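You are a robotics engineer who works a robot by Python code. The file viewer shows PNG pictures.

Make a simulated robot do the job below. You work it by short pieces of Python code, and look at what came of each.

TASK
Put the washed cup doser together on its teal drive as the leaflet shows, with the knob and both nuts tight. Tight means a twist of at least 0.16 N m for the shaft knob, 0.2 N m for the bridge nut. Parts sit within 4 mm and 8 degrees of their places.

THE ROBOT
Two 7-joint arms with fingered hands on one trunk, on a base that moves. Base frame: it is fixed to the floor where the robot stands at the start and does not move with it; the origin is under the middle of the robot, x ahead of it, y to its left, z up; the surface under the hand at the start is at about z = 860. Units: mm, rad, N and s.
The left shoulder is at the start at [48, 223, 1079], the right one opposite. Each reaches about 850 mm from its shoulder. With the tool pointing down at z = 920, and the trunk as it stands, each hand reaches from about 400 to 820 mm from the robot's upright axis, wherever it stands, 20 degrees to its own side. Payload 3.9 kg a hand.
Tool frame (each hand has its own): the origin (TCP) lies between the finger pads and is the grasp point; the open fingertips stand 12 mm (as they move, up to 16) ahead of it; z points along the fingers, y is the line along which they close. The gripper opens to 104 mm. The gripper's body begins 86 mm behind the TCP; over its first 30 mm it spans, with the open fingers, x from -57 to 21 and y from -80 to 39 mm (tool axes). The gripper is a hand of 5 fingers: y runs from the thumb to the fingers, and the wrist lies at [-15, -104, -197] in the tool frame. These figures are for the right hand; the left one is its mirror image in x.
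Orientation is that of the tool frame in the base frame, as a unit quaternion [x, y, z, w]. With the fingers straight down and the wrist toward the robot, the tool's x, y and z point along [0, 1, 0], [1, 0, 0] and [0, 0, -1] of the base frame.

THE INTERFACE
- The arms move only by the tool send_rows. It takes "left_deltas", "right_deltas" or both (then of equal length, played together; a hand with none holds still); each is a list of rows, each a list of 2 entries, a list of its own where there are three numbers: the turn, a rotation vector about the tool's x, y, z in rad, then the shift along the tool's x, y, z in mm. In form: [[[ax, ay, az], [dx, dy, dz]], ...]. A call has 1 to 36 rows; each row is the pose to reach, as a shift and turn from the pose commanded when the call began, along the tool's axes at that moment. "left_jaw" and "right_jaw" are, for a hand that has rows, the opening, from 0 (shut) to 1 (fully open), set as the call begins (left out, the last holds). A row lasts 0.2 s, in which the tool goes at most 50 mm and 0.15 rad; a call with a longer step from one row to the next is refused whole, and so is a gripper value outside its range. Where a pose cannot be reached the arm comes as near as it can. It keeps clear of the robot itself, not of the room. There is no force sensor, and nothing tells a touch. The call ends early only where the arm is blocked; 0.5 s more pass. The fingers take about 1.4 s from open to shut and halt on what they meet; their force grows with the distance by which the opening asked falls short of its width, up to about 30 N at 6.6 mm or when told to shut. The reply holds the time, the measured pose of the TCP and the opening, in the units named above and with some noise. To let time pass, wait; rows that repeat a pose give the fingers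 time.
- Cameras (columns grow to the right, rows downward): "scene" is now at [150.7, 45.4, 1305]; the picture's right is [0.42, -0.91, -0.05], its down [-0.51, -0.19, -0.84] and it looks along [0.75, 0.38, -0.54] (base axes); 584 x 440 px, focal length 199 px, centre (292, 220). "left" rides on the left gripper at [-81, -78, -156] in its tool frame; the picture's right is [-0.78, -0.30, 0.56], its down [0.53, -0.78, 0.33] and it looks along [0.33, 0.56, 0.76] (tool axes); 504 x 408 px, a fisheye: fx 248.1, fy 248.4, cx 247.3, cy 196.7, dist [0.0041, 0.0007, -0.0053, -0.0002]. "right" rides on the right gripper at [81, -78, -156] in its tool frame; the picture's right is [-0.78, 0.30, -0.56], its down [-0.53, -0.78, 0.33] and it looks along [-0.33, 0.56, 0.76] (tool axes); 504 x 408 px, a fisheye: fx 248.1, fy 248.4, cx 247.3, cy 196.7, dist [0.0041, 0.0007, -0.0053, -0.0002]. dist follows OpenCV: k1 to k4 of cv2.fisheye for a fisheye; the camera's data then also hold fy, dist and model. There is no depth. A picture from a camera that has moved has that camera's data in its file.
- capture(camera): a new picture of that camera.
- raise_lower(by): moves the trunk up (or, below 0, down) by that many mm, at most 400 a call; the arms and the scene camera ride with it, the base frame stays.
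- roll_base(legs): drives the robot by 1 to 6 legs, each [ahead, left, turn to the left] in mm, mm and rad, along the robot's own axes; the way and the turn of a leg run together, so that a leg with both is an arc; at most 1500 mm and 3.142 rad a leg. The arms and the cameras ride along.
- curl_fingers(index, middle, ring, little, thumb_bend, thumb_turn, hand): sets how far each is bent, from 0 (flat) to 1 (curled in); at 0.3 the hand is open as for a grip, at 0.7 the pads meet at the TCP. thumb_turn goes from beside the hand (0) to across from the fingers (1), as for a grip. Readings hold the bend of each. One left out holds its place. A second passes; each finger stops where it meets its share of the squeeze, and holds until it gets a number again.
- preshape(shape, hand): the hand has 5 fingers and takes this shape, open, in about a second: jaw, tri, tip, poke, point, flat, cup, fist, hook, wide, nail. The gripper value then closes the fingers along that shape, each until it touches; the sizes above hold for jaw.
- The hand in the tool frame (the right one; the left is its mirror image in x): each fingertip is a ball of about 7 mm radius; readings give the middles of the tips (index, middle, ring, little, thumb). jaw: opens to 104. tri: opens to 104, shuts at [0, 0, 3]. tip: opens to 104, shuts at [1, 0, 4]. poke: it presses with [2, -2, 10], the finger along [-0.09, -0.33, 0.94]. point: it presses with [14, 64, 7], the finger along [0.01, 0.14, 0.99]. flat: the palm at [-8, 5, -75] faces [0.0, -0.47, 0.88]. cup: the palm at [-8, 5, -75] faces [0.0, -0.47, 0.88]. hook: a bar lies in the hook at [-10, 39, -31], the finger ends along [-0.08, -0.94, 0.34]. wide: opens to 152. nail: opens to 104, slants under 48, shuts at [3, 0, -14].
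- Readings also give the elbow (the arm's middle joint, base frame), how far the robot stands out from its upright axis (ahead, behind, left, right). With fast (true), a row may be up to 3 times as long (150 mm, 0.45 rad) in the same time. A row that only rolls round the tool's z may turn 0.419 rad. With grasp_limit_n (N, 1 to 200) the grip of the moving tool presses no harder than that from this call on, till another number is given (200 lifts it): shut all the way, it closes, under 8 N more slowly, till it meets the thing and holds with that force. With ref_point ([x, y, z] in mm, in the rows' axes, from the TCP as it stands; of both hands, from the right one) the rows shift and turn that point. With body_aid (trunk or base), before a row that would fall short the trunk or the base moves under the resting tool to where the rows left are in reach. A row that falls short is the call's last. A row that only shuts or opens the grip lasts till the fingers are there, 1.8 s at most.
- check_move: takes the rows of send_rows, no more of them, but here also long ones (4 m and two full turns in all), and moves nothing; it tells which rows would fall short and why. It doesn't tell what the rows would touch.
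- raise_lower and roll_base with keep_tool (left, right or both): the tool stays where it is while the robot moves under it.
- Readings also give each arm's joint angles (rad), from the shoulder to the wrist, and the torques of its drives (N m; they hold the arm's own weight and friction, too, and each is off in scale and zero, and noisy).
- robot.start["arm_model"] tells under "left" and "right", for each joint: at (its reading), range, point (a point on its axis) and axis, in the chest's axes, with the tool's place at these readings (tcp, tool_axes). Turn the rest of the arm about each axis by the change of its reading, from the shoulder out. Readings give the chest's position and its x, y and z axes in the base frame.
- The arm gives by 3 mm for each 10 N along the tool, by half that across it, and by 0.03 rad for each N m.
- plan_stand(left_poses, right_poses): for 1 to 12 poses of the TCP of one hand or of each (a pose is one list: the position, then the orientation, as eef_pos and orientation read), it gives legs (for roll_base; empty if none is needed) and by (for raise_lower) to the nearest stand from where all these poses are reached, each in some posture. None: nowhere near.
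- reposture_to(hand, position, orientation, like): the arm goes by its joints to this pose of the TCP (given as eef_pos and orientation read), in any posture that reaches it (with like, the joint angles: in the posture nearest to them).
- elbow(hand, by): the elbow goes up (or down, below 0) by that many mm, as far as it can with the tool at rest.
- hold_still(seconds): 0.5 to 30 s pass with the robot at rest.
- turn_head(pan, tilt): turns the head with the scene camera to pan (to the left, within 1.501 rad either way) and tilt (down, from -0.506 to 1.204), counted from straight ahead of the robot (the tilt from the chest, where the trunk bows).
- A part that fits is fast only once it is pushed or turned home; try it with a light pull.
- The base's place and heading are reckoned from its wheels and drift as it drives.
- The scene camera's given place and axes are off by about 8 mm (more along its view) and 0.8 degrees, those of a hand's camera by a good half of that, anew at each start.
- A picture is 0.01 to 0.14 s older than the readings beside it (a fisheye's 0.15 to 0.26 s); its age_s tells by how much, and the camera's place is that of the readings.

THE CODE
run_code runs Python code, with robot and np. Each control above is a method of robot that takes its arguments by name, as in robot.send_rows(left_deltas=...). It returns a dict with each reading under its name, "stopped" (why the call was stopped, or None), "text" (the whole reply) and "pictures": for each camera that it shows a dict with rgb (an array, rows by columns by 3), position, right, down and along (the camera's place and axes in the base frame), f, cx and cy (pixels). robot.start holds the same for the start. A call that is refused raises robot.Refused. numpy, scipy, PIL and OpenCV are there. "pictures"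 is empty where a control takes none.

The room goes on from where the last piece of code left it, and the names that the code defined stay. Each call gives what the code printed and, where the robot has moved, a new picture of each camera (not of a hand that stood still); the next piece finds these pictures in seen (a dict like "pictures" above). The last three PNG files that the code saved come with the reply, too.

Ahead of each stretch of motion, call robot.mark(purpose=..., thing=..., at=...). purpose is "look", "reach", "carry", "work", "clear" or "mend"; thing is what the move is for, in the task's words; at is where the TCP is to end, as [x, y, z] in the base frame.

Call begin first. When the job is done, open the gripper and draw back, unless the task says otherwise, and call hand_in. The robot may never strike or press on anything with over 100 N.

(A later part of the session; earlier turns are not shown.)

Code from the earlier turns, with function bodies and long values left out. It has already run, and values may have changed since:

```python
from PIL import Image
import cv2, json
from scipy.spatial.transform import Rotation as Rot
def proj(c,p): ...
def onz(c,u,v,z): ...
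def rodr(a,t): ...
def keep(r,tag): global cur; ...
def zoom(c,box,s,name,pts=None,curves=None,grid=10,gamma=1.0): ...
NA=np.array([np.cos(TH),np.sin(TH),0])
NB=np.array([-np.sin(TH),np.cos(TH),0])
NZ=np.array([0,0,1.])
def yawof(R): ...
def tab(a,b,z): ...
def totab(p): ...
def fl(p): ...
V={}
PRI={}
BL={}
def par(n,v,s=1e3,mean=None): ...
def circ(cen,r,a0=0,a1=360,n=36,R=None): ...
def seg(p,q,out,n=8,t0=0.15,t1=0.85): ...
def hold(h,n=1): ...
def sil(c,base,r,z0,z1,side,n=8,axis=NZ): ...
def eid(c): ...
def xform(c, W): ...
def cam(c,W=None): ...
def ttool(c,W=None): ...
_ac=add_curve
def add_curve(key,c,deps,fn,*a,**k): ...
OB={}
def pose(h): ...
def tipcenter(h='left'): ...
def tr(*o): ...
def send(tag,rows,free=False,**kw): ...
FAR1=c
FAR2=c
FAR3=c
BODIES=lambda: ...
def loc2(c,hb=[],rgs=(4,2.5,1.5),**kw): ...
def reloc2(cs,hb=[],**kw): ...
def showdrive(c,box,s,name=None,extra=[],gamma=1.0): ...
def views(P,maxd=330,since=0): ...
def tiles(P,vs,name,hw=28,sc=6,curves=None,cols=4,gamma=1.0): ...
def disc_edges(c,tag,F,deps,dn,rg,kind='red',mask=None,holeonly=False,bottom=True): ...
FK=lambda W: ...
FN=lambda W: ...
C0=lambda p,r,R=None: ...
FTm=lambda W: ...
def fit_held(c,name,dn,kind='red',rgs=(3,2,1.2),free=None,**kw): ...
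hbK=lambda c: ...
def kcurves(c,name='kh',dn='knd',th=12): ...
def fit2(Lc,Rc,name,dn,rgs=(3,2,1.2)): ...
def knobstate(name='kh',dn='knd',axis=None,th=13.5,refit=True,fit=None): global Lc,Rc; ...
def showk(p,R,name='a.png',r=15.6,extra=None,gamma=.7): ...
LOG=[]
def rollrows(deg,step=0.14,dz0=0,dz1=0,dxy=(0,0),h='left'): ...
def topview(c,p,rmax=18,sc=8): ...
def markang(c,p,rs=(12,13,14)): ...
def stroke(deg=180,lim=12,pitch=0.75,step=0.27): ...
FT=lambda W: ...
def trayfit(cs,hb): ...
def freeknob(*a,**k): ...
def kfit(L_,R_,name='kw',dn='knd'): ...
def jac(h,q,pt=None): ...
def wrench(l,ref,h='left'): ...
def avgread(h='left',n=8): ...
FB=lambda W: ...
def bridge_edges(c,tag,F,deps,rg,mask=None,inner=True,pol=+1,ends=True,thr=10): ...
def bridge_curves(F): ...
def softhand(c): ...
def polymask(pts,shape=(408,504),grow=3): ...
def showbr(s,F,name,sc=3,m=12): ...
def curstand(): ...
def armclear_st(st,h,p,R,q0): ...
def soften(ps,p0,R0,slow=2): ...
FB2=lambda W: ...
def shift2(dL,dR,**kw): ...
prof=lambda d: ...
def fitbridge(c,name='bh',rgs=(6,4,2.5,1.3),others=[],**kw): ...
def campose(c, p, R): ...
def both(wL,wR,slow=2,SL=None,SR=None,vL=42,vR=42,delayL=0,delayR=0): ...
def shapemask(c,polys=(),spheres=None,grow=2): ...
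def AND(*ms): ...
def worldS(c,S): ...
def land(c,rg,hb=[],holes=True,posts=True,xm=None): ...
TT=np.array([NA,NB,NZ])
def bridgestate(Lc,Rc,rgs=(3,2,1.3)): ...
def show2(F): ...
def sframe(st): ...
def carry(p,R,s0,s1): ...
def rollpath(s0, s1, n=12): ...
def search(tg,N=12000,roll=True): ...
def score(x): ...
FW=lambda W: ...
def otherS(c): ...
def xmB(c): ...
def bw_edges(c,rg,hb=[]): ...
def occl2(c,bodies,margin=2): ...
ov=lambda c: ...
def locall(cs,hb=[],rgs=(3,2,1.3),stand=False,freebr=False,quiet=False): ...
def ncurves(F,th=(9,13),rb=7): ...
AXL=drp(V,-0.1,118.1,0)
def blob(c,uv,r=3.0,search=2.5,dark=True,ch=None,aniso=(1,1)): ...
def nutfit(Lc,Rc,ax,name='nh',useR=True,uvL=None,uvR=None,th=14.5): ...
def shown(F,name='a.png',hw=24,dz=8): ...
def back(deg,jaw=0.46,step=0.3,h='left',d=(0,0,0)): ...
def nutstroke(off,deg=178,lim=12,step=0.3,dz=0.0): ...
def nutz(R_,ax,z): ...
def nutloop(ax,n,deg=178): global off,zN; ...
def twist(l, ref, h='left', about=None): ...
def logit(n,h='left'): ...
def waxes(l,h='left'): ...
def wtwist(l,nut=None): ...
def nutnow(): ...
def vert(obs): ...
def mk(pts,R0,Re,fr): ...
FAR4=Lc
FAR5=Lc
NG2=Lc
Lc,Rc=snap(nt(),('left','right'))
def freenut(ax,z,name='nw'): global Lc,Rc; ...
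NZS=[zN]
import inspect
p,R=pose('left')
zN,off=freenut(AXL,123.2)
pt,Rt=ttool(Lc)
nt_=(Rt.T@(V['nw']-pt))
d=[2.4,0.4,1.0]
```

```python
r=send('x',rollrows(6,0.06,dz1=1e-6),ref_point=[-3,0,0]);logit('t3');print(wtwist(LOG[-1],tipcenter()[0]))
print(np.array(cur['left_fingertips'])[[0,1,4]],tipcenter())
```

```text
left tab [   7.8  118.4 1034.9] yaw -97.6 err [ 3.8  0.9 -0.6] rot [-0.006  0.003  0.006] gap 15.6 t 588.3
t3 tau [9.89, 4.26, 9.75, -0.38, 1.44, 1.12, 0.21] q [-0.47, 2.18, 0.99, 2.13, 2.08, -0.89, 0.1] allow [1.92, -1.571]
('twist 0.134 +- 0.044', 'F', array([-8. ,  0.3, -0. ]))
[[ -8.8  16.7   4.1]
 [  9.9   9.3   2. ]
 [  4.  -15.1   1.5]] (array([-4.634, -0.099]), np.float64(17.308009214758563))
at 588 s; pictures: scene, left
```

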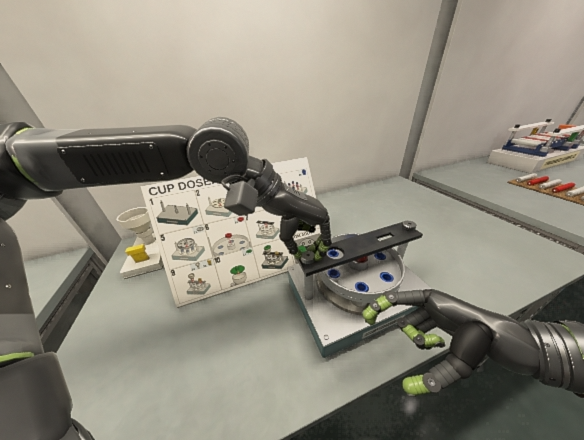

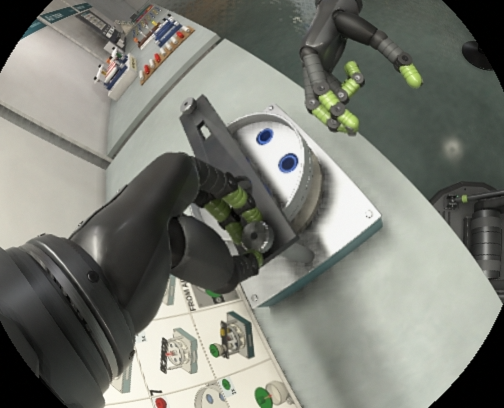

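```python
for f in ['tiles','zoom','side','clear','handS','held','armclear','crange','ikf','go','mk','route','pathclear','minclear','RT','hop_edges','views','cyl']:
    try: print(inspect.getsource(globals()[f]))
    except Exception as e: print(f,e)
print(OB.keys() if isinstance(OB,dict) else OB)
print({k:np.round(v,1) for k,v in V.items()})
```

```text
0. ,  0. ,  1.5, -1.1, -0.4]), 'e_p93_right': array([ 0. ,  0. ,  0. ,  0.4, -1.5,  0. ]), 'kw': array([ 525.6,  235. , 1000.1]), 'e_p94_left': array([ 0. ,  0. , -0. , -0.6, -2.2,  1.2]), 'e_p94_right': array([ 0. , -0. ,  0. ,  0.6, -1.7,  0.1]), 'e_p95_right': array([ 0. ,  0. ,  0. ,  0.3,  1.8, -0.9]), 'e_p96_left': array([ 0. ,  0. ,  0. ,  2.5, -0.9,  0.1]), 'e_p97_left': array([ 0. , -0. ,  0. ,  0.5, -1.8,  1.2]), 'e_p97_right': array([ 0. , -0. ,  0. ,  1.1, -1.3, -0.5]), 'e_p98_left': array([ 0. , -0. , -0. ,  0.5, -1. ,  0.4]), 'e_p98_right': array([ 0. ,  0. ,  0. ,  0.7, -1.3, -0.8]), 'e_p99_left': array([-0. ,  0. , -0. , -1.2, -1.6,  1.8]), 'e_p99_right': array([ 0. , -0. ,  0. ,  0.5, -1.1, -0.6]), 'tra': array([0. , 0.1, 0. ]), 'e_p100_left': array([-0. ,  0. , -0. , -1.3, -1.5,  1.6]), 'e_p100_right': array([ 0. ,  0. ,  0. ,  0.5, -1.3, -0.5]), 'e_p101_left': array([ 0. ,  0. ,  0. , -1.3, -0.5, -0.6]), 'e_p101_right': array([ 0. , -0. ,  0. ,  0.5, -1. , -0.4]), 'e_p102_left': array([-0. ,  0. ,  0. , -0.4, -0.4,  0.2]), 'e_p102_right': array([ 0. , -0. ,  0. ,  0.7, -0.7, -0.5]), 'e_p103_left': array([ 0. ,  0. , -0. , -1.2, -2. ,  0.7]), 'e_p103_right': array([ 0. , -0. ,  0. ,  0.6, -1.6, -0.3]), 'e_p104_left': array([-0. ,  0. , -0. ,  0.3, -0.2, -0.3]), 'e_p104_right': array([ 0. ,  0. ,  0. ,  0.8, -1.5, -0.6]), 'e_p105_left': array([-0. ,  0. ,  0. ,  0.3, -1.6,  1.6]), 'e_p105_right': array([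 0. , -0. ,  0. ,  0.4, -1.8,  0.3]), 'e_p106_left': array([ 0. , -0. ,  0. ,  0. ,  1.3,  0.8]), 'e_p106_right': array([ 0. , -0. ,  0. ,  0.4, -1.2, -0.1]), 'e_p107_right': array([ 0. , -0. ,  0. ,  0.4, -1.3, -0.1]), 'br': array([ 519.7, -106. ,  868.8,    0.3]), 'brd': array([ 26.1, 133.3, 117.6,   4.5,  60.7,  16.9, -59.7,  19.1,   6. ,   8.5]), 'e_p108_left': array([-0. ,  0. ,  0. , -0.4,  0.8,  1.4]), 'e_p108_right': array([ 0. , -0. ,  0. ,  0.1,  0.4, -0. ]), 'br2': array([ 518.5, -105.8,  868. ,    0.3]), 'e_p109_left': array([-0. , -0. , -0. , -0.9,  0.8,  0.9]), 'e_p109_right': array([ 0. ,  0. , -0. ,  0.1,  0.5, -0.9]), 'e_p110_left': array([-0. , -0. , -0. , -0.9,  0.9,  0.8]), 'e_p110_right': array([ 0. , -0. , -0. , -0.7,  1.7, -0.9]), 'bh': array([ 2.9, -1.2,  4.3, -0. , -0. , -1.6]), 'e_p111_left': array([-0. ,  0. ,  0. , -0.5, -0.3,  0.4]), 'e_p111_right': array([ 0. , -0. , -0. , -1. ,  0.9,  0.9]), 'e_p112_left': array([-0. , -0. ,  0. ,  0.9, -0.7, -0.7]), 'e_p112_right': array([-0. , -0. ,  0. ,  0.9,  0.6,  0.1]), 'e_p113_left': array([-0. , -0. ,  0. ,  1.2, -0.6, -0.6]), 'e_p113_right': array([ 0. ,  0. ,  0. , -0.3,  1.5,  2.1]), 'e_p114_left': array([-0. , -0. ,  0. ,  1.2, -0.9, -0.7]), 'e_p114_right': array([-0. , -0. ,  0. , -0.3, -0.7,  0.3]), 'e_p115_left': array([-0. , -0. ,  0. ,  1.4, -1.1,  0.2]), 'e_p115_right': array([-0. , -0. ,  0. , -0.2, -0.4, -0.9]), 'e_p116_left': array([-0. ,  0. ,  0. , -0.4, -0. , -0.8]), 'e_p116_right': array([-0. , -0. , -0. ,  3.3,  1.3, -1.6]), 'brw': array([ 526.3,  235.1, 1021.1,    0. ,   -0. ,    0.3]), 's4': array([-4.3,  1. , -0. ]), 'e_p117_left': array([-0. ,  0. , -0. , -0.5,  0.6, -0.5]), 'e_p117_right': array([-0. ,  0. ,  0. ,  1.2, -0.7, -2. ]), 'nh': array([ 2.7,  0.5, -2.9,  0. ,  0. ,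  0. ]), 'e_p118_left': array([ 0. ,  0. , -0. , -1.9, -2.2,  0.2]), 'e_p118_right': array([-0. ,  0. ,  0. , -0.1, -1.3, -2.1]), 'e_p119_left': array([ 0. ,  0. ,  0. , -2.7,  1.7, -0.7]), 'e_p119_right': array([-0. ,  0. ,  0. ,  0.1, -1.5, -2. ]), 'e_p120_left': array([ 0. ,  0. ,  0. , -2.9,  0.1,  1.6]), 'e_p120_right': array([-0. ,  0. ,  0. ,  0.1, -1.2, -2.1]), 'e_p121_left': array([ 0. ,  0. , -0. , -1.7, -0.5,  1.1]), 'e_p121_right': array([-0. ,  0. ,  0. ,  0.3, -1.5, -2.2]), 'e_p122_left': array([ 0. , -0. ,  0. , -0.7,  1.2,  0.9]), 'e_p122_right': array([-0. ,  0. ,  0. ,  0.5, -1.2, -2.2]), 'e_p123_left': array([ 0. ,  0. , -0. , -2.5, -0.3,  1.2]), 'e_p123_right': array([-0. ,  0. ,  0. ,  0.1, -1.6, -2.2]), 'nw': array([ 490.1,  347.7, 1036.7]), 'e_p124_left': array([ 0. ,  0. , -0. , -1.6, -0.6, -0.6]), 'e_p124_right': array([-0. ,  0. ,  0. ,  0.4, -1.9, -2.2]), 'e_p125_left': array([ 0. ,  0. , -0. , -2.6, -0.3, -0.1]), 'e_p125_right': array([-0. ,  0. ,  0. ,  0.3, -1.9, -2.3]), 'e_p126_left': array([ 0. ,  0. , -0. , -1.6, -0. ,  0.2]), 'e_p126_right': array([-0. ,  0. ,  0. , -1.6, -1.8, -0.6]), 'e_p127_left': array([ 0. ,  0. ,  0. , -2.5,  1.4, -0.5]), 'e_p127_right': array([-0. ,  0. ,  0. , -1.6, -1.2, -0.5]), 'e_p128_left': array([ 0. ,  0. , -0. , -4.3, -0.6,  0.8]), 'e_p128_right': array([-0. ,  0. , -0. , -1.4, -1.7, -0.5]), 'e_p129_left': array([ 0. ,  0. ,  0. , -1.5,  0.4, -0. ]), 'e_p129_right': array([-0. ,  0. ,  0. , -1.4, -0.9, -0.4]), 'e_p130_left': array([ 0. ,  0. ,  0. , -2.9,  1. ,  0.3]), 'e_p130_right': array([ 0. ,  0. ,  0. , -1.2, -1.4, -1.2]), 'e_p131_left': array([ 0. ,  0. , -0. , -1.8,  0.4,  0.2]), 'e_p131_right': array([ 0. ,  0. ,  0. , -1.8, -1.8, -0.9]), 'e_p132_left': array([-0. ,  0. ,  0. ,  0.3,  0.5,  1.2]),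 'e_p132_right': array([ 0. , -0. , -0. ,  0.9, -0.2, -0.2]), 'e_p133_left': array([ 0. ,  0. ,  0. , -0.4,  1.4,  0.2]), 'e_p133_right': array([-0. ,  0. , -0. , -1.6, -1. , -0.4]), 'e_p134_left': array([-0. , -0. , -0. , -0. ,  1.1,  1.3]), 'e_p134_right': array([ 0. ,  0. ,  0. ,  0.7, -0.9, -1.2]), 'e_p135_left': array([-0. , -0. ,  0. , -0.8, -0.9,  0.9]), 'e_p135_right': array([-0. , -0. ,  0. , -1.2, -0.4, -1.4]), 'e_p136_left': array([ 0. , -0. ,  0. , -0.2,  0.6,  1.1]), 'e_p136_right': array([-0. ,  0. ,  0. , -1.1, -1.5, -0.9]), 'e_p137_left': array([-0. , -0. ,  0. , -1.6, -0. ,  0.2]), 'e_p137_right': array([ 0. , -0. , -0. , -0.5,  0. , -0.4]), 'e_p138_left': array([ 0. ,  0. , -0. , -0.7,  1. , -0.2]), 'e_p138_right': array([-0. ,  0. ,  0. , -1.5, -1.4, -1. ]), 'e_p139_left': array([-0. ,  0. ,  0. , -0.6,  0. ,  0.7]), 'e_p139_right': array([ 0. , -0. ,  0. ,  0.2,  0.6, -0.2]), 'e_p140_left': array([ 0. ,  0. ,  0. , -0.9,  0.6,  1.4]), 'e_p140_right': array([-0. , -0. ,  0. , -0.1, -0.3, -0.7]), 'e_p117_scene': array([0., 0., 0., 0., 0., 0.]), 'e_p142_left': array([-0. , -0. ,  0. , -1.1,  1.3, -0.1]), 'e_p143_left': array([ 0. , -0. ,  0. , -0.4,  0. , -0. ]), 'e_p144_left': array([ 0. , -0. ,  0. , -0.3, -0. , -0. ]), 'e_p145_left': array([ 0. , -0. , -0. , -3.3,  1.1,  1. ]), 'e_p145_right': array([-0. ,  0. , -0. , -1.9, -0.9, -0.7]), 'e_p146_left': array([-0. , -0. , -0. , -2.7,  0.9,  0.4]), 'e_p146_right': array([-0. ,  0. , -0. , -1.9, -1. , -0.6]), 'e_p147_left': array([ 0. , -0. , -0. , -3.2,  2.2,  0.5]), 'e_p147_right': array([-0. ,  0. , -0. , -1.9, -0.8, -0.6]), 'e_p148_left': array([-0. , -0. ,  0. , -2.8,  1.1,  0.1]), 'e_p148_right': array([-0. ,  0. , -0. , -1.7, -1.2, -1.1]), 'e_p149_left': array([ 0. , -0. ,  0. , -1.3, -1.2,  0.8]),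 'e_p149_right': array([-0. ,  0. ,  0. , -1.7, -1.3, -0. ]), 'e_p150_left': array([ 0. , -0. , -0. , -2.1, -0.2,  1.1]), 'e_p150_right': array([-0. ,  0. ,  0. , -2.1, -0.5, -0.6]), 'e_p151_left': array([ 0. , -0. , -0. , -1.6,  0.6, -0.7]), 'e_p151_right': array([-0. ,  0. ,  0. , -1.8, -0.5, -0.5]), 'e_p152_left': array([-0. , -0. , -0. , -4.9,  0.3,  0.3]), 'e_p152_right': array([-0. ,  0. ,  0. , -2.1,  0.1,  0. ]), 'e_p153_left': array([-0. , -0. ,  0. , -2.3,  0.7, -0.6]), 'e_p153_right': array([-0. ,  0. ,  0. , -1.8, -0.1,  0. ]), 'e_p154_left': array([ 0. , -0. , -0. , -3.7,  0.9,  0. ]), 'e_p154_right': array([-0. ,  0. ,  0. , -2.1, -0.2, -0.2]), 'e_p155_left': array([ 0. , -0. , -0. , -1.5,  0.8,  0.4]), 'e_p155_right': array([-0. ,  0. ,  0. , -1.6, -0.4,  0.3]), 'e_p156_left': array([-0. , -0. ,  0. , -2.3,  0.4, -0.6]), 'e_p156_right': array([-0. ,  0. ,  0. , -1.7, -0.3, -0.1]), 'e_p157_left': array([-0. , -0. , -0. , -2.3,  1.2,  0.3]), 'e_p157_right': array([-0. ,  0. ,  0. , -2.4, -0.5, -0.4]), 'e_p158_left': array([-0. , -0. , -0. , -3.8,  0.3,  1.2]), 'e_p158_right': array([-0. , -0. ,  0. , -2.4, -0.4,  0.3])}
at 588 s; pictures: none, as the robot has not moved
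```

```python
ims=[Image.fromarray(np.clip(c['rgb'],0,255).astype(np.uint8)) for c in (FAR4,FAR5,NG2,FAR3)]
o=Image.new('RGB',(1008,816))
for i,im in enumerate(ims):o.paste(im,(i%2*504,i//2*408))
o.save('far.png')
for c in (FAR1,FAR2,FAR3,FAR4,FAR5,NG2):print(c['tag'],totab(cam(c)['position']).round(),totab(ttool(c)[0]).round(),round(yawof(ttool(c)[1])))
for n in ['rack','hop','hop2','hop3','yel','lid','lidk','wall','leaflet','leafsup']:print(n,OB[n])
print([k for k in V if not k.startswith('e_')])
for k in ['hop','yel','lid']:
    if k in V:print(k,V[k].round(1),totab(V[k][:3]).round(1))
```

```text
p68 [ 191.  626. 1090.] [307. 612. 928.] -52
p74 [ 275.  538. 1090.] [362. 614. 927.] -5
p75 [ 276.  538. 1051.] [363. 613. 888.] -5
p142 [ 353.  544. 1070.] [450. 607. 908.] -12
p143 [ 354.  542. 1033.] [451. 605. 871.] -12
p144 [ 354.  542. 1033.] [451. 605. 872.] -12
rack ('b', array([730.181, 847.387, 872.   ]), array([[ 0.954, -0.301,  0.   ],
       [ 0.301,  0.954,  0.   ],
       [ 0.   ,  0.   ,  1.   ]]), array([87, 51, 12]))
hop ('c', array([777.308, 863.393]), 44, 965, 998)
hop2 ('c', array([775.401, 862.788]), 32, 945, 965)
hop3 ('c', array([775.401, 862.788]), 19, 880, 945)
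yel ('b', array([681.265, 832.919, 908.   ]), array([[ 0.954, -0.301,  0.   ],
       [ 0.301,  0.954,  0.   ],
       [ 0.   ,  0.   ,  1.   ]]), array([10, 24, 26]))
lid ('c', array([825.508, 705.881]), 42, 860, 870)
lidk ('c', array([825.508, 705.881]), 10, 860, 888)
wall ('b', array([1071.983,  408.179, 1200.   ]), array([[ 0.954, -0.301,  0.   ],
       [ 0.301,  0.954,  0.   ],
       [ 0.   ,  0.   ,  1.   ]]), array([  50, 1500,  800]))
leaflet ('b', array([652.926, 508.961, 993.24 ]), array([[ 0.835, -0.302,  0.46 ],
       [ 0.265,  0.953,  0.141],
       [-0.481,  0.   ,  0.876]]), array([  3.   , 192.   , 150.119]))
leafsup ('b', array([740.245, 518.012, 940.   ]), array([[ 0.954, -0.301,  0.   ],
       [ 0.301,  0.954,  0.   ],
       [ 0.   ,  0.   ,  1.   ]]), array([ 30, 130,  80]))
['c_scene', 'c_left', 'c_right', 's0', 's1', 'p_red', 'p_nut1', 'p_hub', 'p_h1', 'p_h2', 'p_h3', 'p_h4', 'p_h5', 'p_h6', 'p_g1', 'p_g2', 'p_g3', 'p_g4', 'p_g5', 'p_g6', 'p_b1', 'p_b2', 'p_b3', 'p_b4', 'p_b5', 'p_b6', 'p_tray', 'p_nut2', 'p_hop', 'p_yel', 'p_leafBL', 'p_leafTL', 'p_cornFL', 'p_screwFL', 'p_postL', 'p_postR', 'p_shaft', 'pl', 'pld', 'gd', 'bd', 'g1', 'g2', 'g3', 'g4', 'g5', 'g6', 'b1', 'b2', 'b3', 'b4', 'plh', 'dr', 'drd', 'drb', 'plh5', 'plh6', 'plo', 'plhp7', 'plhp8', 'plhp9', 'pl2', 'ch1', 'ch', 'tmp', 'screws', 'bsp', 'p_lid', 's2', 'b5', 'b6', 'hop', 'tr', 'trd', 'trayxy', 'th', 'trr', 's3', 'kn', 'knd', 'n1', 'nd', 'kh', 'kw', 'tra', 'br', 'brd', 'br2', 'bh', 'brw', 's4', 'nh', 'nw']
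hop [775.4 862.8 993.4  40. ] [427.8 523.  993.4]
at 588 s; pictures: far.png
```

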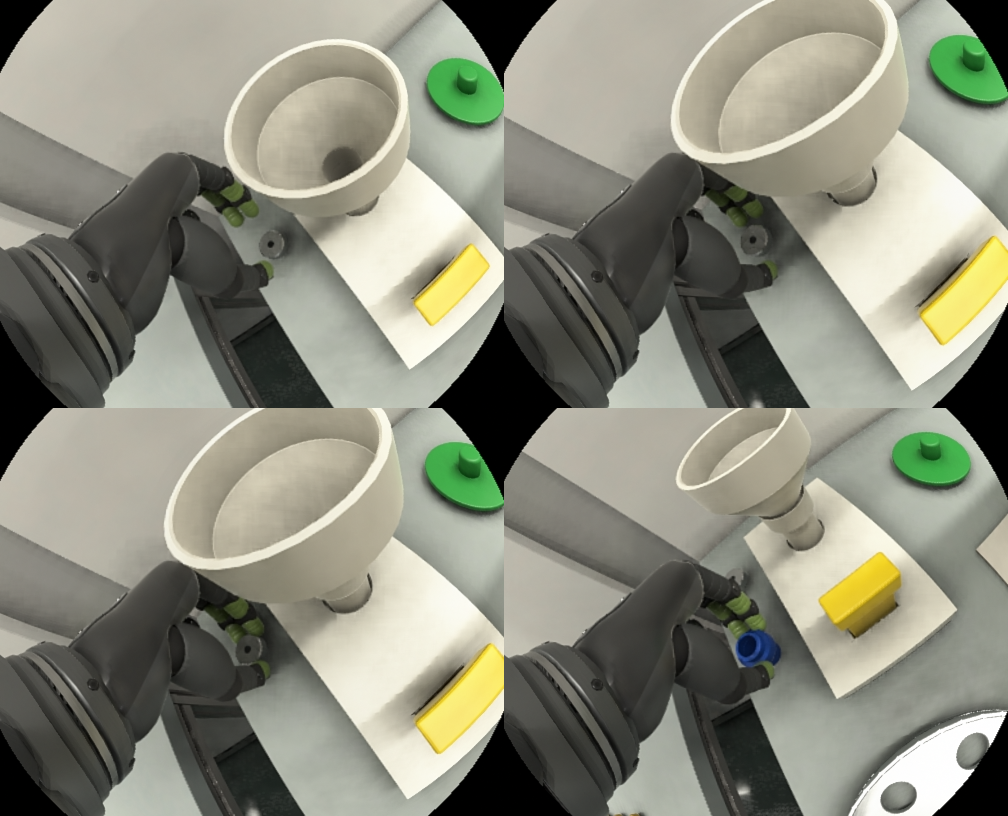

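```python
a=zoom(FAR3,(160,0,410,250),4,'z1.png',grid=20)
b=zoom(FAR2,(200,0,450,250),4,'z2.png',grid=20)
c=zoom(FAR1,(180,0,504,330),3,'z3.png',grid=20)
```

```text
at 588 s; pictures: z1.png, z2.png, z3.png
```

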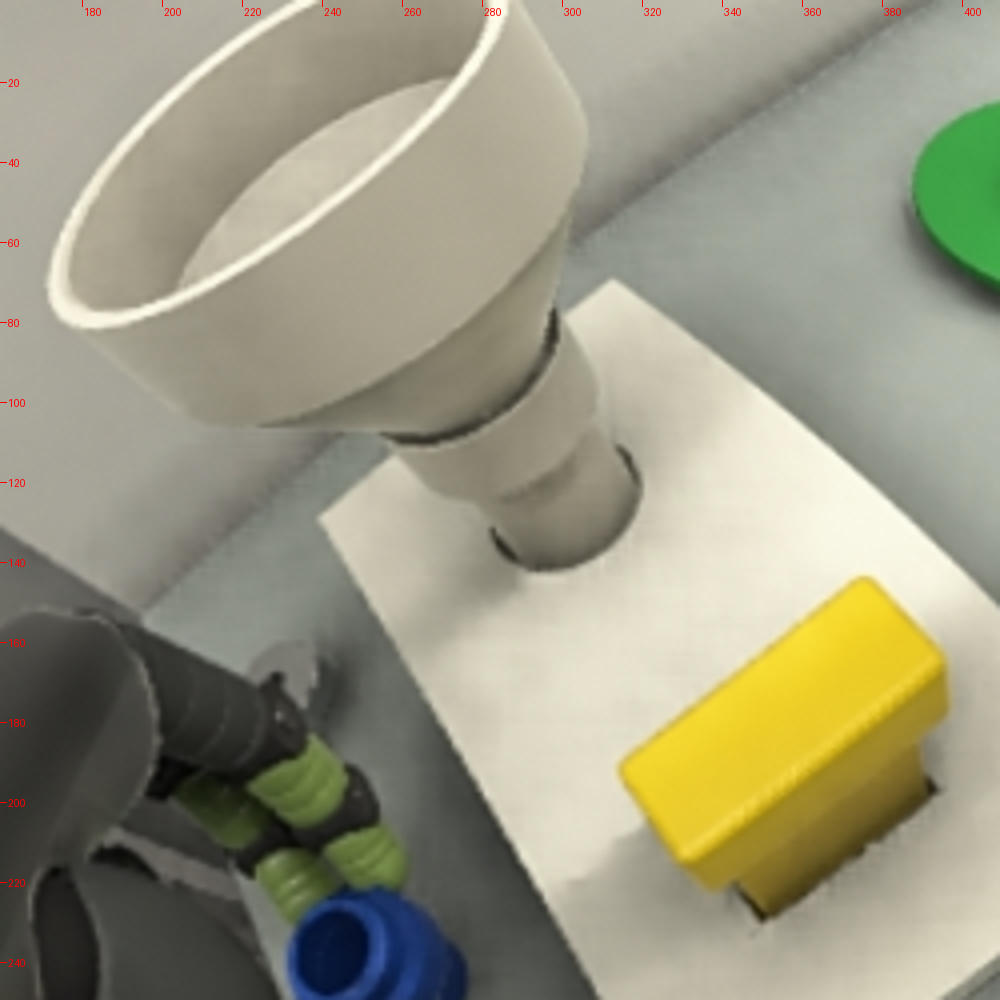

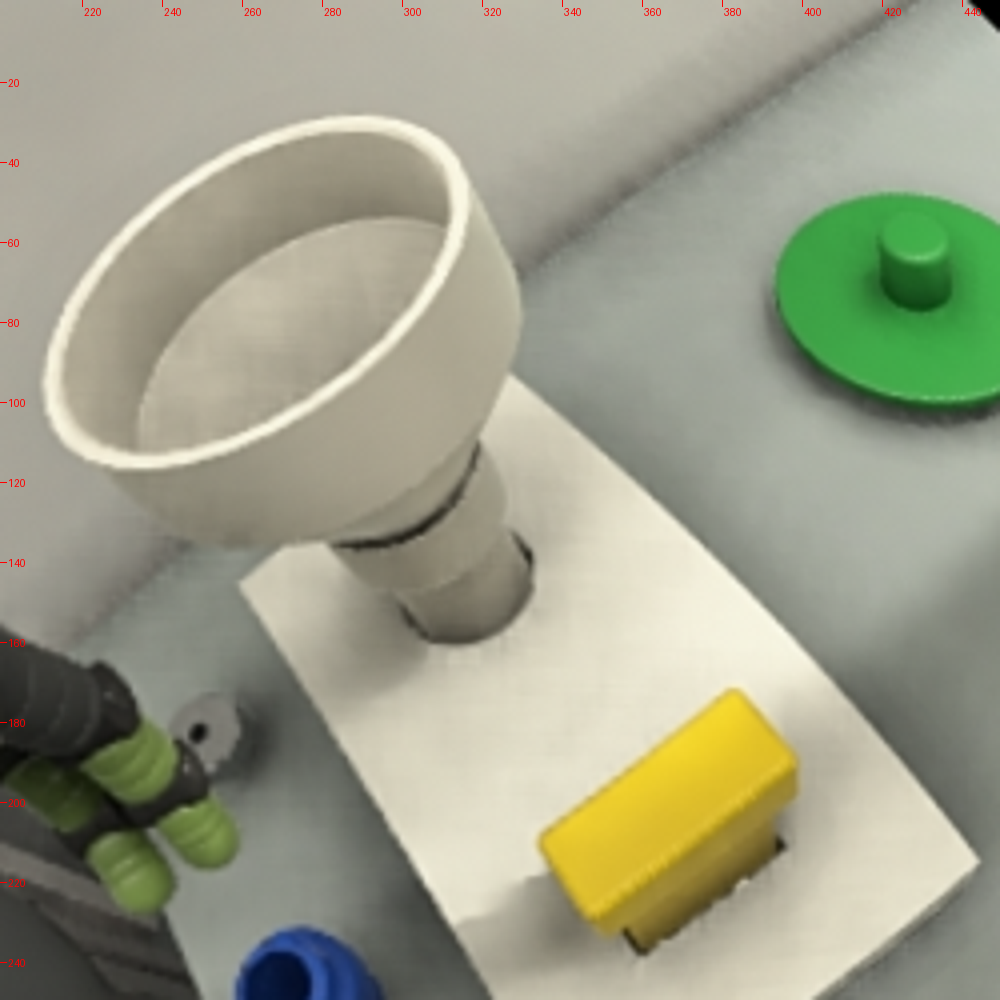

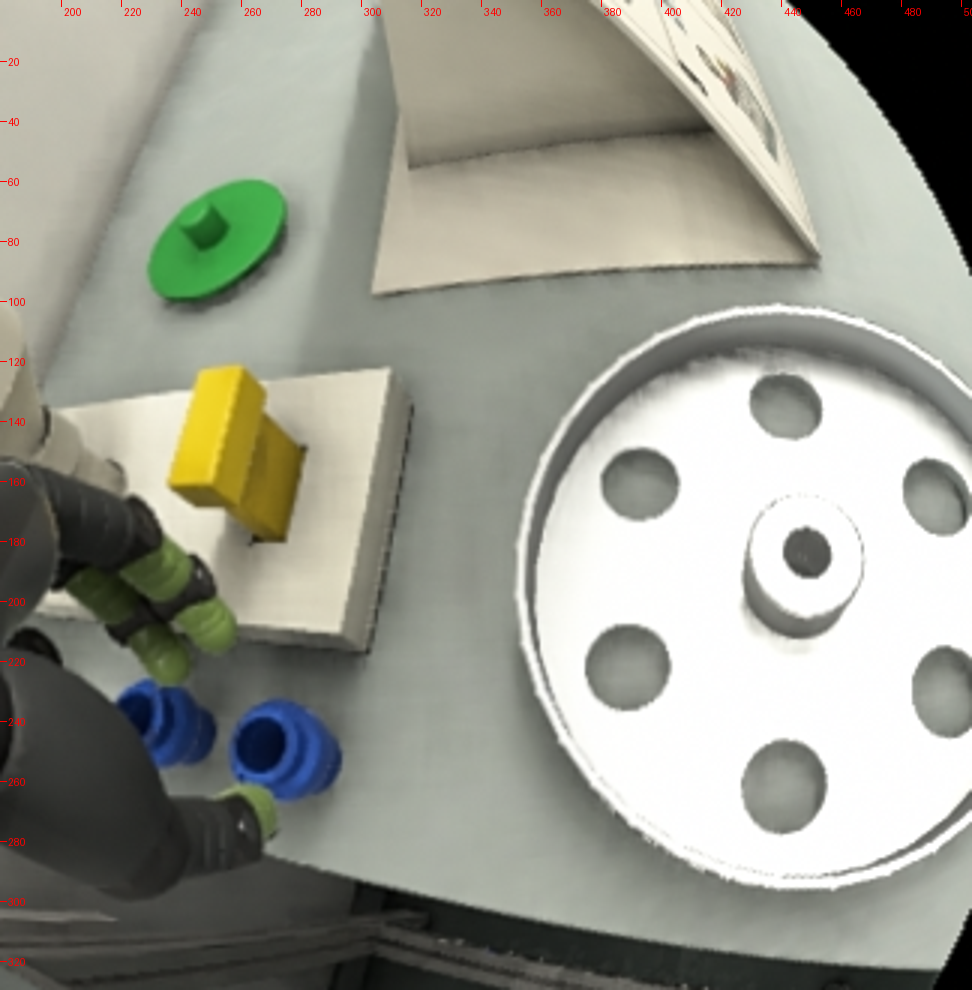

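```python
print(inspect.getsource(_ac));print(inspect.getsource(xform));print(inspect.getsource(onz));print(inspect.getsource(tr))
c=cam(FAR1)
for uv,z in [((304,97.5),860),((452,87),861),((315.5,55),860),((417,43),860),((309.5,121.5),882),((294,211),882),((301.5,216.5),860),((316.5,134),860)]:
    print(uv,totab(onz(c,uv,z)).round(1))
print([ (c_['tag'],c_.get('stand')) for c_ in (FAR1,FAR2,FAR3,FAR4,FAR5,NG2)])
print(list(FAR1.keys()))
```

```text
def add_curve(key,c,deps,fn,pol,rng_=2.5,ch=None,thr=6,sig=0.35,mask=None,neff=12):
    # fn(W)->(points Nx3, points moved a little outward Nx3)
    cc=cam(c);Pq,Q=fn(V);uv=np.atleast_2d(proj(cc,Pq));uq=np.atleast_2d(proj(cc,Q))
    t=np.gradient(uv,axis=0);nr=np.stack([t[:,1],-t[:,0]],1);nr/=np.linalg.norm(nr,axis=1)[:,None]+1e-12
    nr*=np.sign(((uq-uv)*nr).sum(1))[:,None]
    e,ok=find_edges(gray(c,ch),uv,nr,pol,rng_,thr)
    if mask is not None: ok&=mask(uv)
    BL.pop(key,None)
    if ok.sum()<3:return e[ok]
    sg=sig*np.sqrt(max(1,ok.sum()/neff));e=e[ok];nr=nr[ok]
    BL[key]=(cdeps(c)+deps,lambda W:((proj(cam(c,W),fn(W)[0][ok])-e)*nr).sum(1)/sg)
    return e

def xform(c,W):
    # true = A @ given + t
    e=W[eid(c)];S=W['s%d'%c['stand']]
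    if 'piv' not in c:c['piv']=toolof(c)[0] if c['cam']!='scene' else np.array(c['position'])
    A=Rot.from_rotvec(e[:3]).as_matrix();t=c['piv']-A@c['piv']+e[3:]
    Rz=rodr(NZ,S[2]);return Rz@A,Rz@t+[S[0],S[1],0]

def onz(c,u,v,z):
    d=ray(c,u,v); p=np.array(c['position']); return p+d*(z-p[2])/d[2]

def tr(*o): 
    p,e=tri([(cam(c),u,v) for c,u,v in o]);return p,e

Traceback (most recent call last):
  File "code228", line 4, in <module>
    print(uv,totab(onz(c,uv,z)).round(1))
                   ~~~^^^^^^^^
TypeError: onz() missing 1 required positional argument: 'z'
at 588 s; pictures: none, as the robot has not moved
```

```python
c=cam(FAR1)
for uv,z in [((304,97.5),860),((452,87),861),((315.5,55),860),((417,43),860),((309.5,121.5),882),((294,211),882),((301.5,216.5),860),((316.5,134),860)]:
    print(uv,totab(onz(c,*uv,z)).round(1))
print([ (c_['tag'],c_.get('stand')) for c_ in (FAR1,FAR2,FAR3,FAR4,FAR5,NG2)])
a=zoom(FAR4,(210,20,504,380),3,'z1.png',grid=20)
a=zoom(FAR5,(330,0,504,400),3,'z2.png',grid=20)
```

```text
(304, 97.5) [321.6 414.9 860. ]
(452, 87) [132.2 414.8 861. ]
(315.5, 55) [313.8 329.8 860. ]
(417, 43) [162.4 331.4 860. ]
(309.5, 121.5) [297. 472. 882.]
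(294, 211) [295.9 573.8 882. ]
(301.5, 216.5) [297.2 573.3 860. ]
(316.5, 134) [296.5 474.6 860. ]
[('p68', 2), ('p74', 2), ('p75', 2), ('p142', 4), ('p143', 4), ('p144', 4)]
at 588 s; pictures: z1.png, z2.png
```

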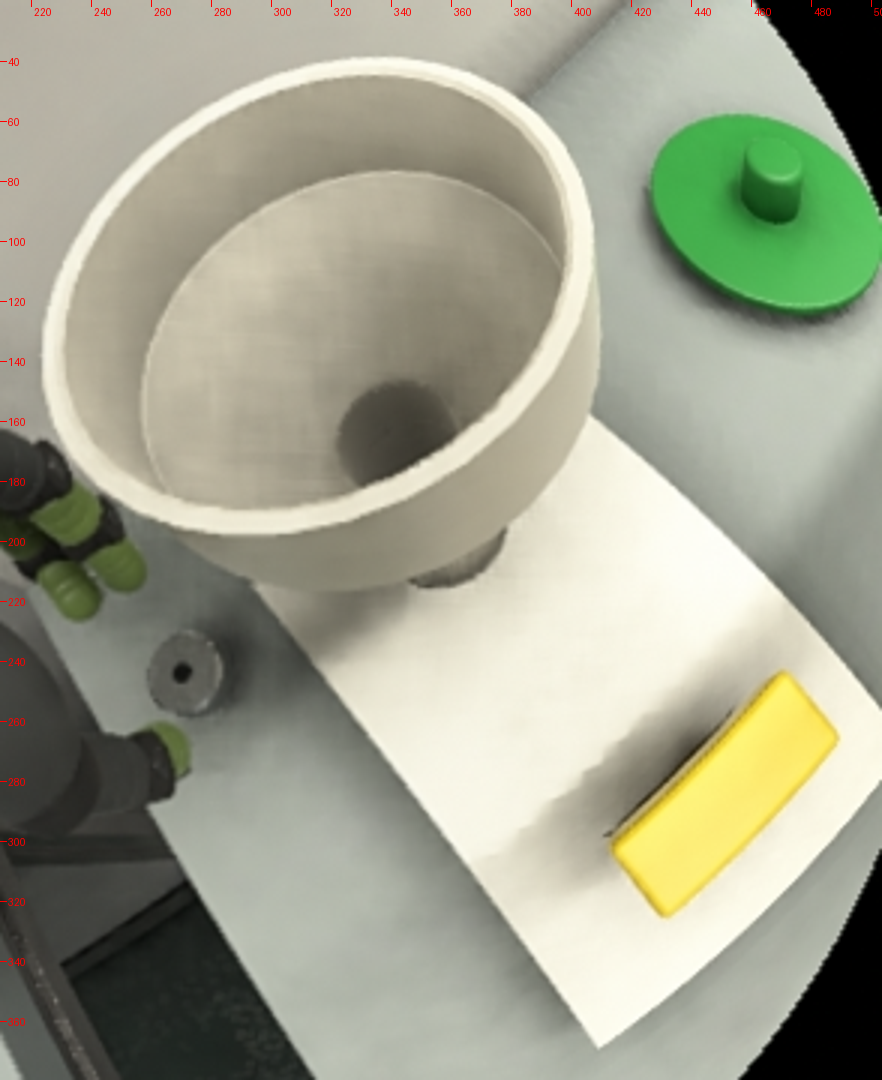

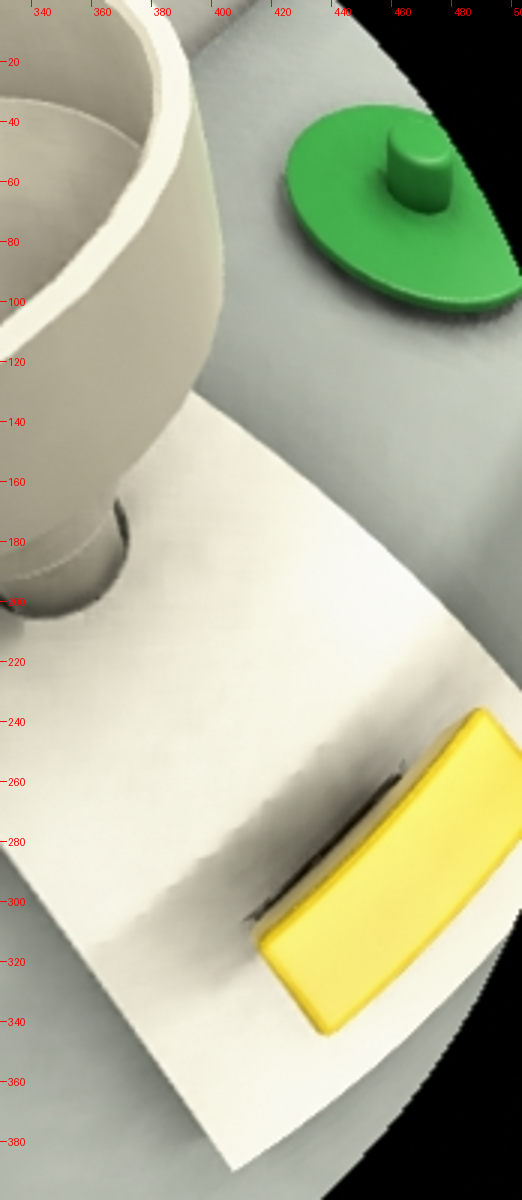

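```python
par('s12',V['s2'],[8,8,.01])
FB=[]
for c_ in (FAR1,FAR2,FAR3):
    d=dict(c_);d['stand']=12;FB.append(d)
FV=FB+[FAR4,FAR5]
for c_ in FV:print(c_['tag'],V[eid(c_)].round(3),PRI[eid(c_)][1])
# initial guesses by triangulation
P1,e=tr((FAR4,409.5,369),(FAR5,407.5,389.5));print('rack near-left C',totab(P1).round(1),e)
print('onz',totab(onz(cam(FAR4),409.5,369,882)).round(1),totab(onz(cam(FAR5),407.5,389.5,882)).round(1))
for nm,o in dict(y1=((FB[1],382.5,171),(FB[2],376,143.3),(FB[0],246,122)),y2=((FB[1],398.7,190),(FB[2],396,164),(FB[0],259.5,121)),y3=((FB[1],348.5,229),(FB[2],331,215.5),(FB[0],249,161.5)),y4=((FB[1],333.8,210),(FB[2],314,191.5),(FB[0],235.5,160)),
   rFR=((FB[1],327,92),(FB[2],312.5,69.3)),rFL=((FB[1],259.2,144.5),(FB[2],239,129.3))).items():
    P,e=tr(*o);print(nm,totab(P).round(1),np.round(e,1))
for nm,o in dict(y1=((FAR4,471,243),(FAR5,490,235.5)),y3=((FAR4,431.5,325.5),(FAR5,438,345)),y4=((FAR4,413,302),(FAR5,414,312.5)),lk=((FAR4,467.5,72),(FAR5,469.5,46))).items():
    P,e=tr(*o);print(nm,totab(P).round(1),np.round(e,1))
```

```text
p68 [ 0.001 -0.    -0.001  0.135  0.277  0.363] [0.002 0.002 0.002 1.    1.    1.   ]
p74 [ 0.     0.001  0.002 -1.76   0.343  0.557] [0.002 0.002 0.002 1.    1.    1.   ]
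p75 [ 0.     0.001 -0.    -0.44   0.573 -0.032] [0.002 0.002 0.002 1.    1.    1.   ]
p142 [-0.    -0.001  0.002 -1.099  1.269 -0.132] [0.002 0.002 0.002 1.    1.    1.   ]
p143 [ 0.001 -0.001  0.001 -0.43   0.019 -0.003] [0.002 0.002 0.002 1.    1.    1.   ]
rack near-left C [294.7 572.2 875.4] [array([-0.4,  0. ]), array([ 0.5, -0. ])]
onz [296.6 571.  882. ] [297.4 571.1 882. ]
y1 [337.6 503.7 935.6] [[ 0.   0.7]
 [ 0.7 -0.9]
 [-0.3  0.3]]
y2 [321.7 503.7 934.6] [[-1.  -0.1]
 [ 0.7  0.1]
 [ 0.3 -0.2]]
y3 [322.  545.4 933.3] [[-1.9  0.2]
 [ 0.9 -0.6]
 [ 0.7 -0.5]]
y4 [336.9 545.5 936.2] [[-0.2  0.4]
 [ 1.3 -0.1]
 [-0.6  0.2]]
rFR [468.7 475.8 889.7] [[-1.   0.6]
 [ 1.1 -0.7]]
rFL [476.9 573.8 883.4] [[-0.6  0.8]
 [ 0.7 -0.9]]
y1 [338.2 494.1 915.9] [[ 0.2  0.9]
 [-0.3 -1.1]]
y3 [323.6 542.3 931. ] [[-0.7  0.4]
 [ 1.  -0.5]]
y4 [340.3 542.5 926.2] [[-0.7  0.2]
 [ 0.9 -0.2]]
lk [428.  337.7 871.3] [[ 0.  0.]
 [-0. -0.]]
at 588 s; pictures: none, as the robot has not moved
```

```python
def frm(x):  # x: pos3, tilt2 (about a,b), yaw from table axes
    return np.array(x[:3]),Rot.from_rotvec(x[3]*NA+x[4]*NB).as_matrix()@rodr(NZ,x[5])@TT.T
par('rk',np.r_[tab(385,523,882),0,0,0],[20,20,5,1e-5,1e-5,.1]);par('rkd',[88,50],10)
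par('hp',np.r_[tab(428,523,994),0,0,0],[20,20,10,.02,.02,1e-5]);par('hpd',[41,38,30,20,63,78,15],[5,5,10,5,10,10,5])
par('ye',np.r_[tab(330,524,935),0,0,0],[20,20,10,.03,.03,.1]);par('yed',[8,22,12,4.5,17],[3,5,5,3,4])
par('ld',np.r_[tab(428,358,868),0,0,0],[20,20,4,1e-5,1e-5,1e-5]);par('ldd',[42,3,9,19],[5,1.5,3,6])
def hullmask(c,sets,grow=2):
    m=np.zeros(c['rgb'].shape[:2],np.uint8);cc=cam(c)
    for X in sets:
        uv=proj(cc,X);uv=uv[np.isfinite(uv).all(1)]
        if len(uv)>2:cv2.fillConvexPoly(m,cv2.convexHull(np.clip(uv,-3000,3000).round().astype(np.int32)),1)
    if grow>0:m=cv2.dilate(m,np.ones((2*grow+1,)*2,np.uint8))
    return lambda uv:m[np.clip(uv[:,1].round().astype(int),0,m.shape[0]-1),np.clip(uv[:,0].round().astype(int),0,m.shape[1]-1)]==0
def infov(uv):return np.linalg.norm(uv-[247.3,196.7],axis=1)<268
def boxpts(p,R,ha,hb,z0,z1,n=5):
    t=np.linspace(-1,1,n);o=[]
    for z in(z0,z1):
        for s in(-1,1):o+=[[s*ha,x*hb,z] for x in t]+[[x*ha,s*hb,z] for x in t]
    return p+np.array(o)@R.T
def hopsets(F,d):
    p,R=F;z=R[:,2];cc=lambda r,h:C0(p-z*h,r,R)
    return [np.r_[cc(d[0],0),cc(d[0],d[2])],np.r_[cc(d[0],d[2]),cc(d[3]-2,d[4])],np.r_[cc(d[3],d[4]),cc(d[3],d[5])],np.r_[cc(d[6],d[5]),cc(d[6],HOPL)]]
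HOPL=112
def yelsets(F,d,L=53):return [boxpts(*F,d[0],d[1],0,-d[2]),boxpts(*F,d[3],d[4],-d[2],-L)]
def AND(*ms):
    def f(uv):
        o=np.ones(len(uv),bool)
        for m in ms:
            if m is not None:o&=m(uv)
        return o
    return f
def boxedges(key,c,deps,Ff,dims,rg,mask,ch,thr=8,skipbottom=False,skiptop=False):
    # silhouette edges of a box; dims(W)->(ha,hb,z0,z1)
    ks=[];p,R=Ff(V);ha,hb,z0,z1=dims(V);cl=R.T@(cam(c)['position']-p)
    lo=np.array([-ha,-hb,min(z0,z1)]);hi=np.array([ha,hb,max(z0,z1)])
    front=lambda ax,s:(cl[ax]>hi[ax]) if s>0 else (cl[ax]<lo[ax])
    for ax in range(3):
        u,v=[i for i in range(3) if i!=ax]
        for su in(-1,1):
            for sv in(-1,1):
                if front(u,su)==front(v,sv):continue
                if v==2 and((sv<0 and skipbottom)or(sv>0 and skiptop)):continue
                def fn(W,ax=ax,u=u,v=v,su=su,sv=sv):
                    p,R=Ff(W);ha,hb,z0,z1=dims(W);lo=np.array([-ha,-hb,min(z0,z1)]);hi=np.array([ha,hb,max(z0,z1)])
                    A=np.zeros(3);A[u]=hi[u] if su>0 else lo[u];A[v]=hi[v] if sv>0 else lo[v];B=A.copy();A[ax]=lo[ax];B[ax]=hi[ax];o=np.zeros(3);o[u]=su;o[v]=sv
                    return seg(p+R@A,p+R@B,R@o,10,.15,.85)
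                k=(key,c['tag']+c['cam'],ax,su,sv);add_curve(k,c,deps,fn,-1,rg,ch=ch,thr=thr,mask=mask,neff=4,sig=.4)
                if k in BL:ks.append(k)
    return ks
def yel_edges(c,rg,Ff,deps,mask=None,L=53,bottom=False):
    S=yelsets(Ff(V),V['yed'],L);Y=(.5,.5,-1)
    return boxedges('yh',c,deps+['yed'],Ff,lambda W:(W['yed'][0],W['yed'][1],0,-W['yed'][2]),rg,AND(infov,mask,hullmask(c,S[1:],1)),Y)+\
           boxedges('yb',c,deps+['yed'],Ff,lambda W:(W['yed'][3],W['yed'][4],-W['yed'][2],-(L if not bottom else W['yeL'][0])),rg,AND(infov,mask,hullmask(c,S[:1],2)),Y,skipbottom=not bottom,skiptop=True)
def hop_fit_edges(c,rg,Ff,deps,mask=None,lower=True):
    ks=[];t=c['tag']+c['cam'];D=deps+['hpd'];S=hopsets(Ff(V),V['hpd']);m0=AND(infov,mask)
    def ad(k,fn,pol,m,thr=5,ne=8):
        add_curve((k,t),c,D,fn,pol,rg,thr=thr,mask=m,neff=ne,sig=.4)
        if (k,t) in BL:ks.append((k,t))
    ad('hro',lambda W:circ(Ff(W)[0],W['hpd'][0],n=48,R=Ff(W)[1]),-1,m0)
    ad('hri',lambda W:(lambda a:(a[0],2*a[0]-a[1]))(circ(Ff(W)[0],W['hpd'][1],n=48,R=Ff(W)[1])),-1,m0)
    for s in(-1,1):
        ad('hb%d'%s,lambda W,s=s:sil(cam(c),Ff(W)[0],W['hpd'][0],-5,-W['hpd'][2]+3,s,axis=Ff(W)[1][:,2]),0,m0,ne=3)
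        if lower:
            ad('hc%d'%s,lambda W,s=s:sil(cam(c),Ff(W)[0],W['hpd'][3],-W['hpd'][4]-2,-W['hpd'][5]+2,s,axis=Ff(W)[1][:,2]),0,AND(m0,hullmask(c,S[:2],2)),ne=3)
            ad('hs%d'%s,lambda W,s=s:sil(cam(c),Ff(W)[0],W['hpd'][6],-W['hpd'][5]-2,-HOPL+8,s,n=12,axis=Ff(W)[1][:,2]),0,AND(m0,hullmask(c,S[:3],2)),ne=3)
    p,R=Ff(V);v=R.T@(cam(c)['position']-p);a0=np.degrees(np.arctan2(v[1],v[0]))
    ad('hbb',lambda W:circ(Ff(W)[0]-Ff(W)[1][:,2]*W['hpd'][2],W['hpd'][0],a0-60,a0+60,16,R=Ff(W)[1]),0,m0,ne=4)
    return ks
def lid_edges(c,rg,Ff,deps,mask=None):
    ks=[];t=c['tag']+c['cam'];D=deps+['ldd'];m0=AND(infov,mask);G=(-.5,1,-.5)
    p,R=Ff(V);v=R.T@(cam(c)['position']-p);a0=np.degrees(np.arctan2(v[1],v[0]));d=V['ldd']
    kn=hullmask(c,[np.r_[C0(p,d[2],R),C0(p+R[:,2]*d[3],d[2],R)]],2)
    def ad(k,fn,pol,m,ch,thr=5,ne=6):
        add_curve((k,t),c,D,fn,pol,rg,thr=thr,mask=m,neff=ne,sig=.4,ch=ch)
        if (k,t) in BL:ks.append((k,t))
    ad('lf',lambda W:circ(Ff(W)[0],W['ldd'][0],a0+85,a0+275,24,R=Ff(W)[1]),-1,AND(m0,kn),G)
    ad('ln',lambda W:circ(Ff(W)[0]-Ff(W)[1][:,2]*W['ldd'][1],W['ldd'][0],a0-65,a0+65,16,R=Ff(W)[1]),-1,m0,G)
    ad('lkb',lambda W:circ(Ff(W)[0],W['ldd'][2],a0-60,a0+60,8,R=Ff(W)[1]),1,m0,None,ne=3)
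    ad('lkt',lambda W:circ(Ff(W)[0]+Ff(W)[1][:,2]*W['ldd'][3],W['ldd'][2],a0-50,a0+50,8,R=Ff(W)[1]),-1,m0,None,ne=2)
    for s in(-1,1):ad('lks%d'%s,lambda W,s=s:sil(cam(c),Ff(W)[0],W['ldd'][2],2,W['ldd'][3]-4,s,n=6,axis=Ff(W)[1][:,2]),1,m0,None,thr=4,ne=2)
    return ks
def rack_edges(c,rg,occ):
    ks=[]
    for i,(ax,s) in enumerate([(0,-1),(0,1),(1,-1),(1,1)]):
        def fn(W,ax=ax,s=s):
            p,R=frm(W['rk']);h=W['rkd'];A=np.zeros(3);A[ax]=s*h[ax];B=A.copy();A[1-ax]=-h[1-ax];B[1-ax]=h[1-ax];o=np.zeros(3);o[ax]=s
            return seg(p+R@A,p+R@B,R@o,24,.04,.96)
        k=('rk%d'%i,c['tag']+c['cam']);add_curve(k,c,['rk','rkd'],fn,-1,rg,thr=8,mask=AND(infov,occ),neff=5,sig=.4)
        if k in BL:ks.append(k)
    return ks
Fh=lambda W:frm(W['hp']);Fy=lambda W:frm(W['ye']);Fl=lambda W:frm(W['ld'])
def greyhand(c):
    im=np.asarray(c['rgb'],np.float32);g=im.max(2);gr=(im[...,1]-im[...,2]>25)&(im[...,1]>=im[...,0])&(im[...,0]>.62*im[...,1])
    bad=cv2.morphologyEx((g<85).astype(np.uint8),cv2.MORPH_OPEN,np.ones((5,5),np.uint8))|cv2.morphologyEx(gr.astype(np.uint8),cv2.MORPH_OPEN,np.ones((3,3),np.uint8))
    m=cv2.dilate(bad,np.ones((7,7),np.uint8))==0
    return lambda uv:m[np.clip(uv[:,1].round().astype(int),0,m.shape[0]-1),np.clip(uv[:,0].round().astype(int),0,m.shape[1]-1)]
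def far_edges(c,rg,hop=True,yel=True,lid=True):
    hm=greyhand(c);hs=hopsets(Fh(V),V['hpd']) if hop else [];ys=yelsets(Fy(V),V['yed']) if yel else []
    with np.errstate(all='ignore'):
        ks=rack_edges(c,rg,AND(hm,hullmask(c,hs+ys,3)))
        if hop:ks+=hop_fit_edges(c,rg,Fh,['hp'],hm)
        if yel:ks+=yel_edges(c,rg,Fy,['ye'],hm)
        if lid:ks+=lid_edges(c,rg,Fl,['ld'],hullmask(c,hs,3))
    return ks
def far_curves():
    p,R=Fh(V);d=V['hpd'];z=R[:,2];o=[C0(p,d[0],R),C0(p,d[1],R),C0(p-z*d[2],d[0],R),C0(p-z*d[4],d[3],R),C0(p-z*d[5],d[3],R),C0(p-z*HOPL,d[6],R)]
    rect=lambda F,ha,hb,z:F[0]+np.concatenate([np.linspace(a,b,8) for a,b in zip([[-ha,-hb,z],[ha,-hb,z],[ha,hb,z],[-ha,hb,z]],[[ha,-hb,z],[ha,hb,z],[-ha,hb,z],[-ha,-hb,z]])])@F[1].T
    y=V['yed'];o+=[rect(Fy(V),y[0],y[1],0),rect(Fy(V),y[0],y[1],-y[2]),rect(Fy(V),y[3],y[4],-53),rect(frm(V['rk']),*V['rkd'],0)]
    p,R=Fl(V);l=V['ldd'];o+=[C0(p,l[0]),C0(p+NZ*l[3],l[2]),C0(p,l[2])];return o
def ov(cs,name,curves,s=1,cols=2):
    ims=[zoom(c,(150,0,504,408),s,None,curves=[proj(cam(c),x) for x in curves],grid=0) for c in cs];W_,H_=ims[0].size
    o=Image.new('RGB',(W_*cols,H_*((len(ims)+cols-1)//cols)))
    for i,im in enumerate(ims):o.paste(im,(i%cols*W_,i//cols*H_))
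    o.save(name)
ov(FV,'ov.png',far_curves(),1,3)
```

```text
at 588 s; pictures: ov.png
```

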